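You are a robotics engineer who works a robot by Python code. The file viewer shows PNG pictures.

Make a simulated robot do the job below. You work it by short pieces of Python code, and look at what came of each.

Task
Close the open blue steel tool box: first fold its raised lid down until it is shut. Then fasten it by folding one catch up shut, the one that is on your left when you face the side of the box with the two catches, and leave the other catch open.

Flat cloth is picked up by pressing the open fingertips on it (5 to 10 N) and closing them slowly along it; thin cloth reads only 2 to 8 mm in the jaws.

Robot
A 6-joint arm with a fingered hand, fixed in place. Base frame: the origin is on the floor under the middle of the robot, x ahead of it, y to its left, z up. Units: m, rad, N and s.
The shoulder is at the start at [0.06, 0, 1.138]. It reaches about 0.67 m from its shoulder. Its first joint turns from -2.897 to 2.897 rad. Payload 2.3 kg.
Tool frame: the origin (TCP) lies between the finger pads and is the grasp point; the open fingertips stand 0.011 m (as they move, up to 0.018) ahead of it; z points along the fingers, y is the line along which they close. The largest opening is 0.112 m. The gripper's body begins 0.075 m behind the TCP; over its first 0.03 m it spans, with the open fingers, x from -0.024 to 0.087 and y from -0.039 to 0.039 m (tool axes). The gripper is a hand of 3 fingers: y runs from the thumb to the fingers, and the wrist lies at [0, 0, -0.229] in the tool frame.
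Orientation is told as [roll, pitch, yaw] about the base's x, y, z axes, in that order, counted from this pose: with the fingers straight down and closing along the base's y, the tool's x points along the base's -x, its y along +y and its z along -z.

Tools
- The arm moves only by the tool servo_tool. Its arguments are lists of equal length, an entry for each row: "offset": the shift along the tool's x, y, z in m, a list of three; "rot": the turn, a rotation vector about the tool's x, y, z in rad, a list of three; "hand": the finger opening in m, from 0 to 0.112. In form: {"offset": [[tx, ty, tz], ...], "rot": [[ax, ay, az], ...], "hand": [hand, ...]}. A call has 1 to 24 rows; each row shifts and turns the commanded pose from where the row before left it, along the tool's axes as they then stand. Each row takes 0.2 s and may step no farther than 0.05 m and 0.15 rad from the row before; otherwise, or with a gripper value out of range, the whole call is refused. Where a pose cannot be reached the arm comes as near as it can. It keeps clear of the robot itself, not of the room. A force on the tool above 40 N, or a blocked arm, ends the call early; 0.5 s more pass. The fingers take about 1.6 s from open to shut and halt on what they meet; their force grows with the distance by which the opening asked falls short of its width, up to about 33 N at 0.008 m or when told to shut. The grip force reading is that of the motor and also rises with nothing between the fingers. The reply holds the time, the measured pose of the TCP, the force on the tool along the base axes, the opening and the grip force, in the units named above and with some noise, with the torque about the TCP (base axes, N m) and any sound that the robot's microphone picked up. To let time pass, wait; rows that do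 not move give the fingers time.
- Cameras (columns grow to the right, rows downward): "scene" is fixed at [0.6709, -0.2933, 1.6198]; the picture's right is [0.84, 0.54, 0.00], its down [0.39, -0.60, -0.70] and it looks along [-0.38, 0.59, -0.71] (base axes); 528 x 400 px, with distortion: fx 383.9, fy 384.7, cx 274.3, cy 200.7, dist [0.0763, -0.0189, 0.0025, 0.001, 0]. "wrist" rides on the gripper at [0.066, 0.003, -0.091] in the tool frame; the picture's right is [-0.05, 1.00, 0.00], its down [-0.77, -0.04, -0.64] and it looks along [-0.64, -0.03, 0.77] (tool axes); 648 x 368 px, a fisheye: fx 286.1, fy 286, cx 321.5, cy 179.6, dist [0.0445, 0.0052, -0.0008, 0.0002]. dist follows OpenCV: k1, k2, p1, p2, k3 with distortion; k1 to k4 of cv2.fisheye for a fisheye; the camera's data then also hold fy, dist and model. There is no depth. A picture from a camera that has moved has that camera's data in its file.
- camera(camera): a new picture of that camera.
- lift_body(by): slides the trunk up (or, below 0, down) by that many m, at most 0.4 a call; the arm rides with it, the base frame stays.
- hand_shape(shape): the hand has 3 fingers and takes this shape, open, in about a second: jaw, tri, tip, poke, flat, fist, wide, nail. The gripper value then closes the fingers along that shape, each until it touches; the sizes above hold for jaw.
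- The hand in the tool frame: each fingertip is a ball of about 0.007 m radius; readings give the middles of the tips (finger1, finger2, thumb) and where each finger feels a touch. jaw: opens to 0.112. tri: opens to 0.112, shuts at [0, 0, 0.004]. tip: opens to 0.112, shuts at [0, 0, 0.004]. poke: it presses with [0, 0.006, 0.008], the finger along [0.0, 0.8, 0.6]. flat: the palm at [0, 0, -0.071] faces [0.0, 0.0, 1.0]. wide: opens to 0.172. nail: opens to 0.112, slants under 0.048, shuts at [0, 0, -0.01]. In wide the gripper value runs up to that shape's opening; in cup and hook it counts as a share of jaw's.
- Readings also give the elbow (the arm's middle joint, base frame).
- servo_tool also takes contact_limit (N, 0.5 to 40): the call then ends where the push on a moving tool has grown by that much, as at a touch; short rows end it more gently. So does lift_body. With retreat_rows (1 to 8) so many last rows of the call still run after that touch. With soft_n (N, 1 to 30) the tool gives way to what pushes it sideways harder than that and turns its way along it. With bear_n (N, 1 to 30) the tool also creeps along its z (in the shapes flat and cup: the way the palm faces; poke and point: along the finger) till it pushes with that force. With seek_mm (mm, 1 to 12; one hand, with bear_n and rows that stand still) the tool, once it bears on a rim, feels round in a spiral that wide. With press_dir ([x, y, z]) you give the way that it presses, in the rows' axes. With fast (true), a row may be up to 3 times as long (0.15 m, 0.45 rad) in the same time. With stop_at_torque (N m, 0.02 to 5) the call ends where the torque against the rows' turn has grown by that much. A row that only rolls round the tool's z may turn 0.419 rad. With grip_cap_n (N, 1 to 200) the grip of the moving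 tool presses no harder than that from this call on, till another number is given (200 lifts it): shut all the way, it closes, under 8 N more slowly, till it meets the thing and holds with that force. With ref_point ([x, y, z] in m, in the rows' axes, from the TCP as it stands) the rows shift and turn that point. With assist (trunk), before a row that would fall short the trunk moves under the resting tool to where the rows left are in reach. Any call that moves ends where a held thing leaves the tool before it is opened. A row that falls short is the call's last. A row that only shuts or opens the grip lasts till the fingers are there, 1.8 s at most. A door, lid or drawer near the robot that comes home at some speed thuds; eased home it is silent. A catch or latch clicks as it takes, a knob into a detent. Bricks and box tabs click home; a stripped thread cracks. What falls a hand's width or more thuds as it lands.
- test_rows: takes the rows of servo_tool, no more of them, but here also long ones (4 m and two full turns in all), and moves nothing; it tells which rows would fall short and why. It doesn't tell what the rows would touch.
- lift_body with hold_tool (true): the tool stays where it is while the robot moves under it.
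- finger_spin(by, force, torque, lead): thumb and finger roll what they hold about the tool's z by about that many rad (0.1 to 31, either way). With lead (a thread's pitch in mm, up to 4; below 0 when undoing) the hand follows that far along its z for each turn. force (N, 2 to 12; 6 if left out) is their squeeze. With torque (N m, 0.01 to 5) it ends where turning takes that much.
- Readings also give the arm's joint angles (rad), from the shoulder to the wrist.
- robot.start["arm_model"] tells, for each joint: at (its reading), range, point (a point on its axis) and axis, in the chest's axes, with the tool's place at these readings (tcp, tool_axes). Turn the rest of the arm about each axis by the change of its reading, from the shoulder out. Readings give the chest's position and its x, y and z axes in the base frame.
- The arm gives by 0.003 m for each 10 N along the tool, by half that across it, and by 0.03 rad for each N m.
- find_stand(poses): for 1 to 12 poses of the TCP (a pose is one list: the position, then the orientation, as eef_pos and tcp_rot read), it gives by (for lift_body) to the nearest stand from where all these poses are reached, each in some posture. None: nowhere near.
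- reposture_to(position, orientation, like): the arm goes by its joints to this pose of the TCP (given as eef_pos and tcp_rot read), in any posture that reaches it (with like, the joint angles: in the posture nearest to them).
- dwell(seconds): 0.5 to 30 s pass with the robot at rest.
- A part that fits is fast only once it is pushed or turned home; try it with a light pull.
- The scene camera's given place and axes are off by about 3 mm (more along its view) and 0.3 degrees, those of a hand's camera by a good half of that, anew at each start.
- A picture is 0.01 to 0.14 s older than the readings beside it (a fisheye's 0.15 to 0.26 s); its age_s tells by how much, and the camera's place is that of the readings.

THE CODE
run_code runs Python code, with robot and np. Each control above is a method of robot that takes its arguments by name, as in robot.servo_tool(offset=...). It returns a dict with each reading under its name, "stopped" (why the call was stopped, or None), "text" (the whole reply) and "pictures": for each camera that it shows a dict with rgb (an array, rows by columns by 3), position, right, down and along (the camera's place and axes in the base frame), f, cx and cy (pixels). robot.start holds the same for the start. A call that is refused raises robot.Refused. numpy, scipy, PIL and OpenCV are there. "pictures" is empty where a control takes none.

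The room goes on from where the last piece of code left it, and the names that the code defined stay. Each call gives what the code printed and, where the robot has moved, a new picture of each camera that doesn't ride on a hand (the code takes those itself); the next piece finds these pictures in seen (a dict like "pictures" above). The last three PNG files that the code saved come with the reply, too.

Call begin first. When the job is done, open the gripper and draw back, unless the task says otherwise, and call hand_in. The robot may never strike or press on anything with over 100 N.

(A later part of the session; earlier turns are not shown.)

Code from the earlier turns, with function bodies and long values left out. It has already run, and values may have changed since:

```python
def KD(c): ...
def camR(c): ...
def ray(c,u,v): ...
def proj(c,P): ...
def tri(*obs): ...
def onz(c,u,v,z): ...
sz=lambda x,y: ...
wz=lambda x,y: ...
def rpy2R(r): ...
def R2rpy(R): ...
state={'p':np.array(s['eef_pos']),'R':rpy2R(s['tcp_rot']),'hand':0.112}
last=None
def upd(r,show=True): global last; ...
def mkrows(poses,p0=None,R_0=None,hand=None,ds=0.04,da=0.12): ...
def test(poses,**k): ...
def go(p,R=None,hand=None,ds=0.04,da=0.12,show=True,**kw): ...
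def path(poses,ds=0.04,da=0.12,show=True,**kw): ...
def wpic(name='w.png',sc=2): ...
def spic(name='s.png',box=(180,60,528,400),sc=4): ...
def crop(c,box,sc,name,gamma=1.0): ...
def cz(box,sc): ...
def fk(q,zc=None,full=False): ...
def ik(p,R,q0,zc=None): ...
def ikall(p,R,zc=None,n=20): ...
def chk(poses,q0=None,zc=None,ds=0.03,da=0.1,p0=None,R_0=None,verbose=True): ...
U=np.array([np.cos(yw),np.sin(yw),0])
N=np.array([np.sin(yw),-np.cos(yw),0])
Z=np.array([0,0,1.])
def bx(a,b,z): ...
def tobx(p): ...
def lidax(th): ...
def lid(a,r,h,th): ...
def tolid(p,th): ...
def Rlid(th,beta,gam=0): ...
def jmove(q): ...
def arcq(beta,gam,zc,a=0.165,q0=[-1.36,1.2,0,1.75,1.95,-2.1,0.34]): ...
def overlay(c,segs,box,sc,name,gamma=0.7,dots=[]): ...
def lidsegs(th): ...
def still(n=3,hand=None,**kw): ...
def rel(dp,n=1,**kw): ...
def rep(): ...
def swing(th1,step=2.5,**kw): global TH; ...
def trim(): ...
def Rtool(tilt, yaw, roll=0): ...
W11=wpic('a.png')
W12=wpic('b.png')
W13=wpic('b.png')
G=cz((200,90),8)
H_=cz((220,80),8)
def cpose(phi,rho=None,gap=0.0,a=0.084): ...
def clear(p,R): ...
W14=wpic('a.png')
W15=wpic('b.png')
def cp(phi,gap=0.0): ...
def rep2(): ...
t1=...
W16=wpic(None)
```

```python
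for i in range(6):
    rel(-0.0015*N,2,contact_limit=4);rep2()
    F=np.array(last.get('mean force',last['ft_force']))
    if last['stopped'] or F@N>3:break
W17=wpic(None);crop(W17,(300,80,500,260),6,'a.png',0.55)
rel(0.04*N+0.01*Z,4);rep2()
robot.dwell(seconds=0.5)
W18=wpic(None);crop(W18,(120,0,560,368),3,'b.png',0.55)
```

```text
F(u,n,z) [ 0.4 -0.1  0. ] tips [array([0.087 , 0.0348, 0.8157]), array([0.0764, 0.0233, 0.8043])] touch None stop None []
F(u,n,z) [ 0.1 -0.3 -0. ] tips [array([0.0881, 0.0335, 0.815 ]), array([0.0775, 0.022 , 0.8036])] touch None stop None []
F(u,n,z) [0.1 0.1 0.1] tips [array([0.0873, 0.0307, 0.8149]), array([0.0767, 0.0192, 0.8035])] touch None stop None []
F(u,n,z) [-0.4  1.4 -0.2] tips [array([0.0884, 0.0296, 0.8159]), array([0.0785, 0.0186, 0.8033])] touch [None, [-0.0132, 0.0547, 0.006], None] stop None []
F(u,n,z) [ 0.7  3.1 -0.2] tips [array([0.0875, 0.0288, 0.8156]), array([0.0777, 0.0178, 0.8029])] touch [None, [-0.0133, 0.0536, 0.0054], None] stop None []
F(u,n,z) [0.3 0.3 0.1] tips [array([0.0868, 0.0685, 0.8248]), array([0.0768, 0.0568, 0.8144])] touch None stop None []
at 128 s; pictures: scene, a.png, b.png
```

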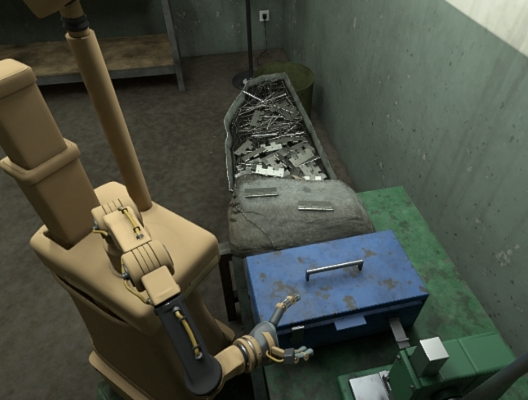

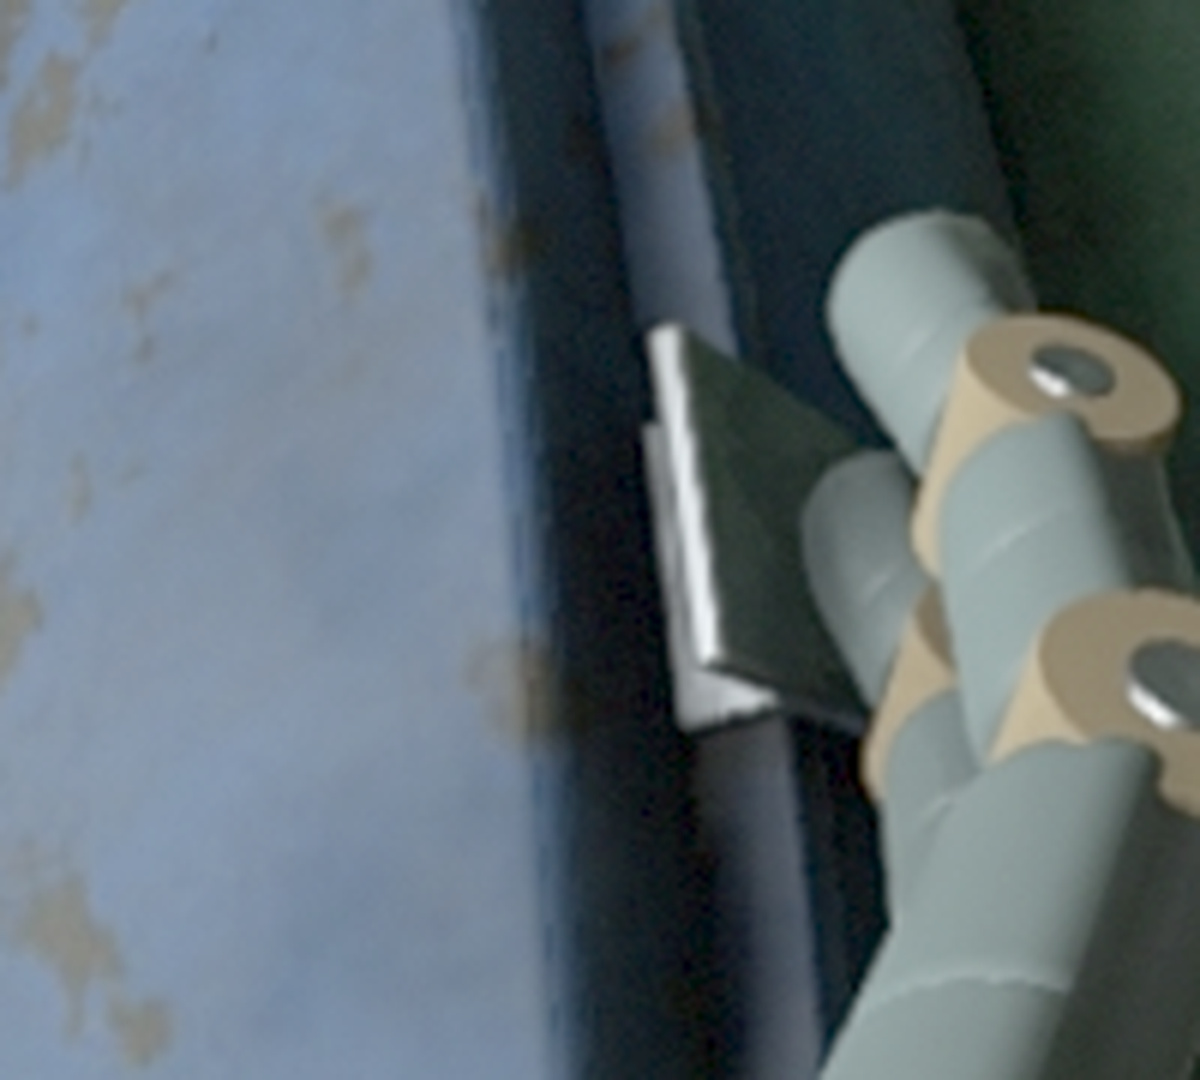

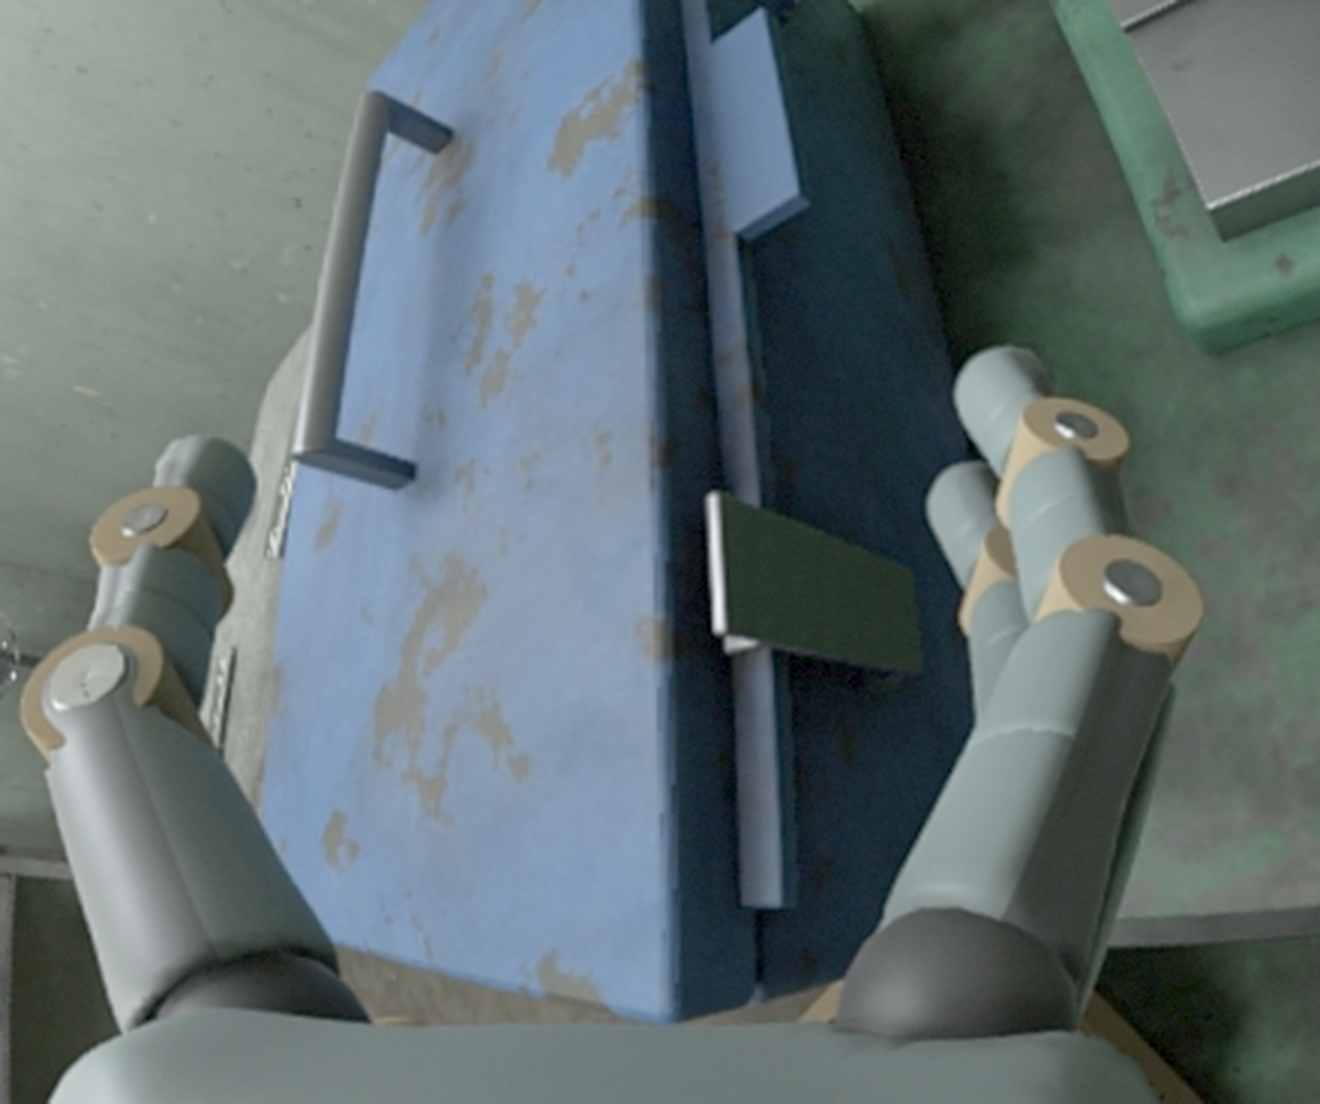

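```python
ps=[(bx(-0.02,0.06,0.92),Rtool(25,15,60))]
chk(ps);print(test(ps))
go(*ps[0],ds=0.025,hand=0.112)
robot.dwell(seconds=0.5)
W19=wpic(None);crop(W19,(0,0,648,368),2,'a.png',0.6)
upd(robot.lift_body(by=0.15))
upd(robot.dwell(seconds=2))
S4=spic(None);crop(S4,(220,150,450,390),6,'b.png',0.6)
```

```text
[ 0.466 -0.041  0.92 ] q [ 0.63  0.76  0.    1.41 -1.48 -1.68 -2.17] err 0.0000 maxstep 0.12
every row is in reach
fingertips at the last pose, as now bent (base frame): [[0.491, -0.07, 0.877], [0.474, -0.065, 0.869], [0.454, -0.004, 0.963]]
t 129.1 p [0.4658, -0.0402, 0.919] rot [-1.077, 0.476, 2.854] F [0.0, 0.5, -0.2] T [0.02, -0.05, 0.0] w 0.1121 ff 0.1 q [0.63, 0.775, 0.0, 1.388, -1.473, -1.693, -2.166] stop None {}
t 132.0 p [0.466, -0.0402, 1.0691] rot [-1.077, 0.476, 2.856] F [0.5, -0.6, -0.6] T [0.0, 0.0, -0.03] w 0.1121 ff 0.0 q [0.63, 0.768, 0.0, 1.388, -1.471, -1.698, -2.157] stop None {}
t 134.0 p [0.466, -0.0402, 1.0696] rot [-1.077, 0.476, 2.856] F [0.7, 0.7, 0.5] T [0.0, 0.01, -0.01] w 0.1121 ff 0.2 q [0.63, 0.766, 0.0, 1.388, -1.471, -1.7, -2.155] stop None {}
at 134 s; pictures: scene, a.png, b.png
```

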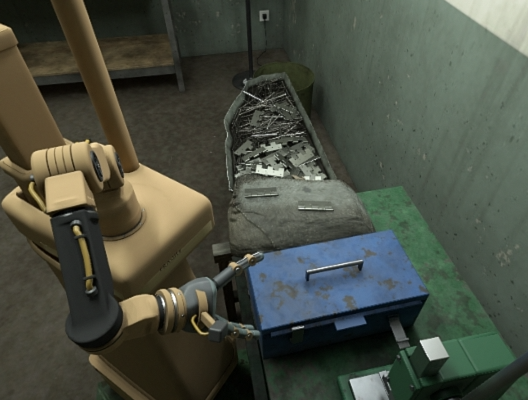

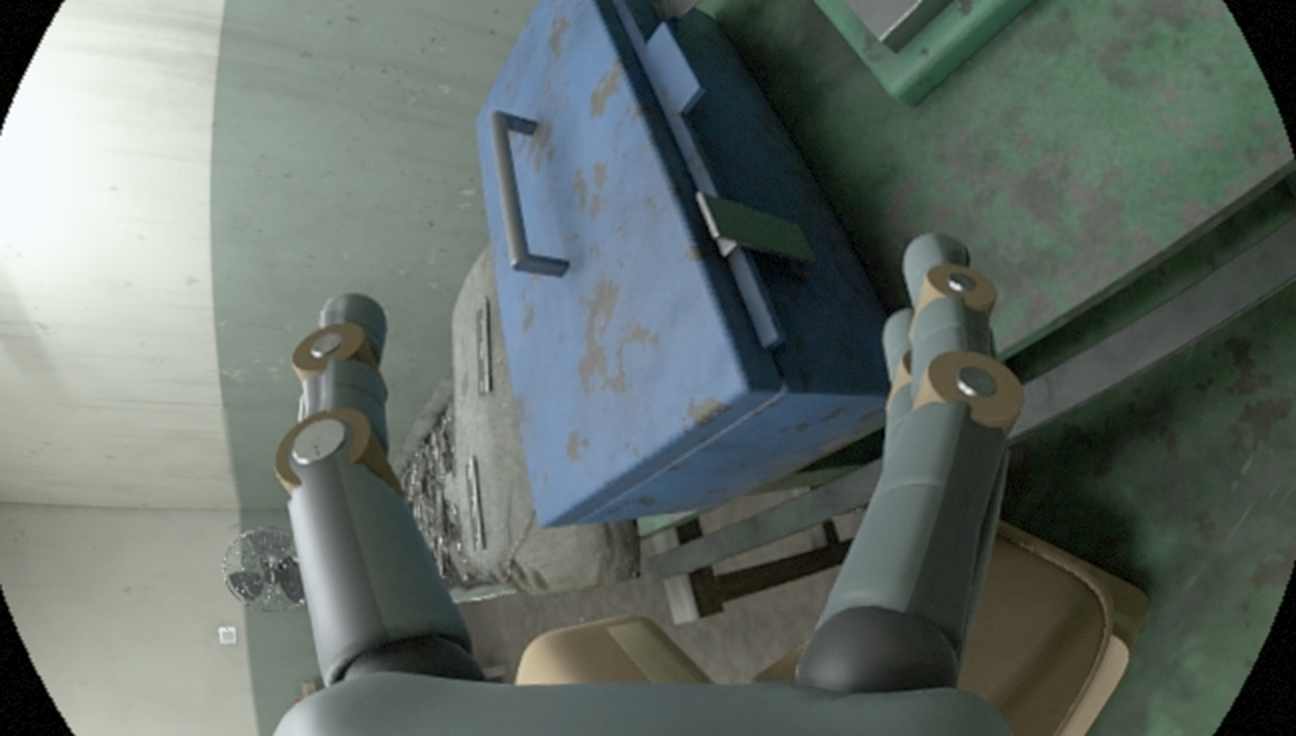

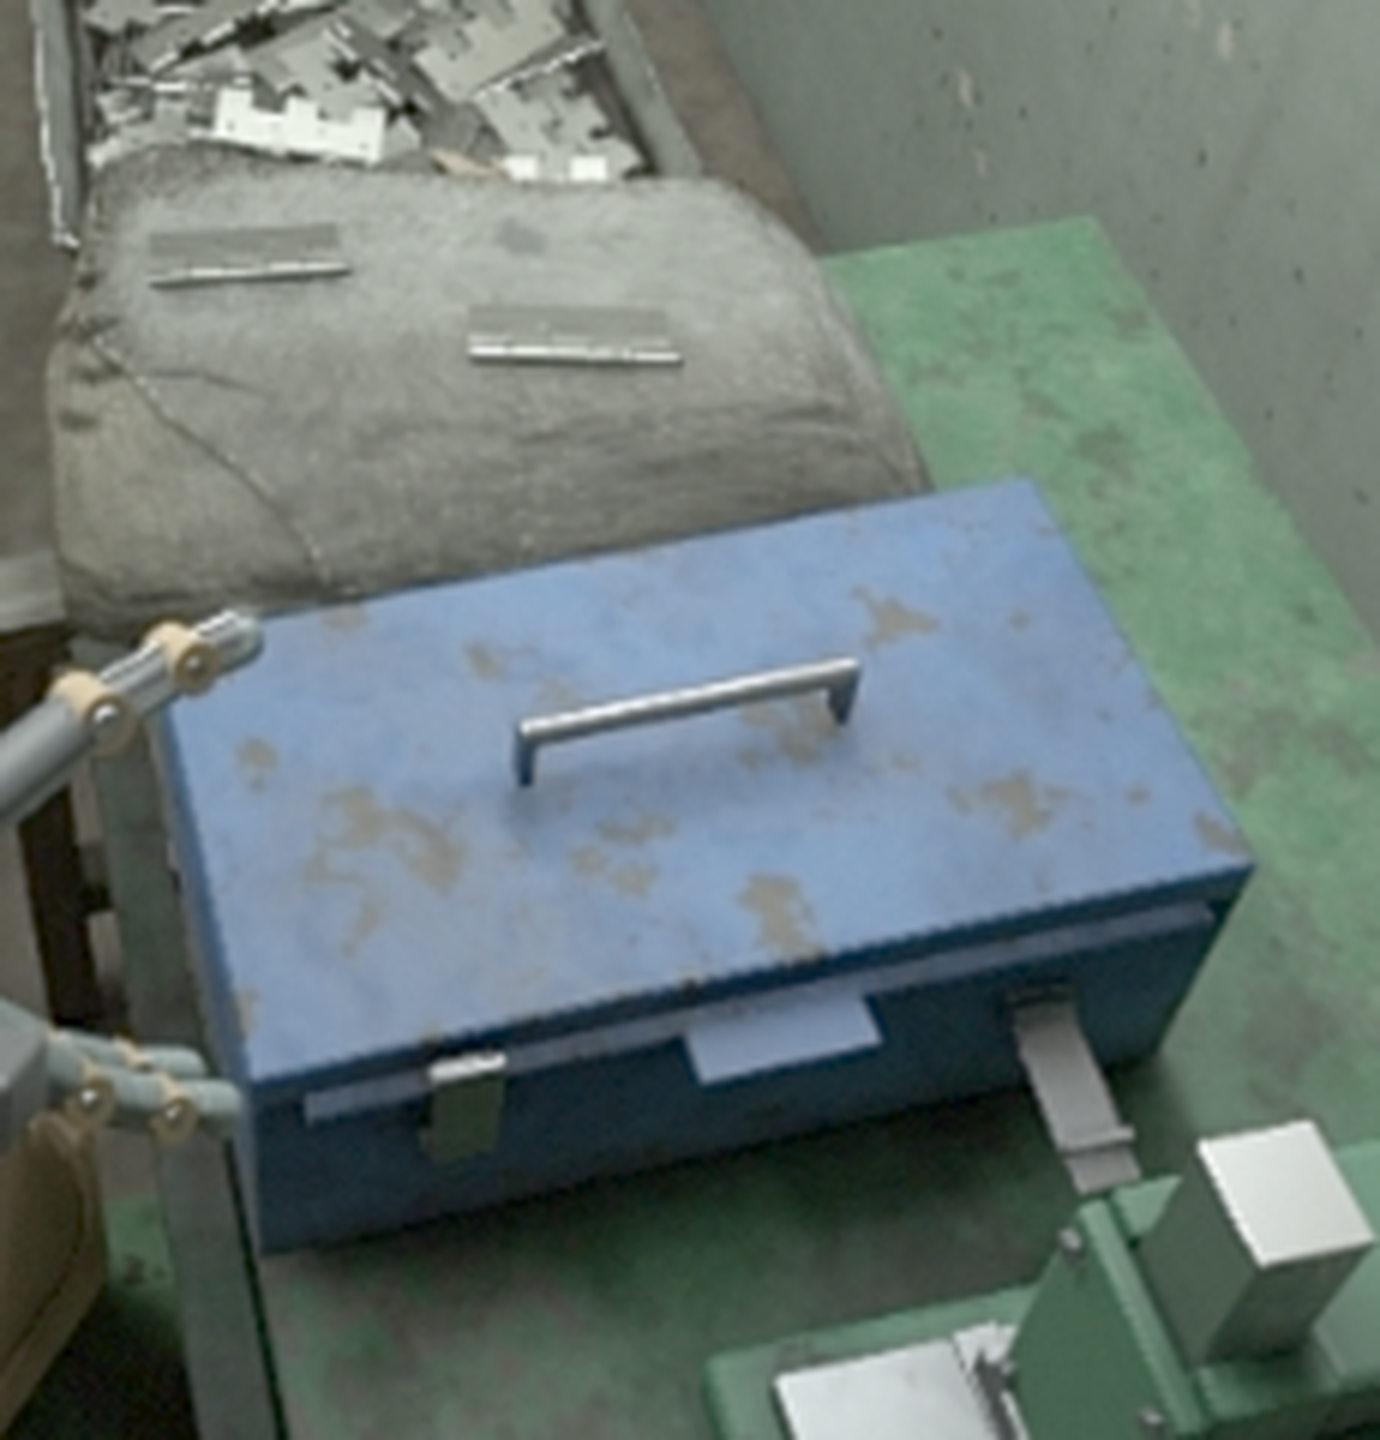

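Request:
hand_in()

```text
Handed in.
```

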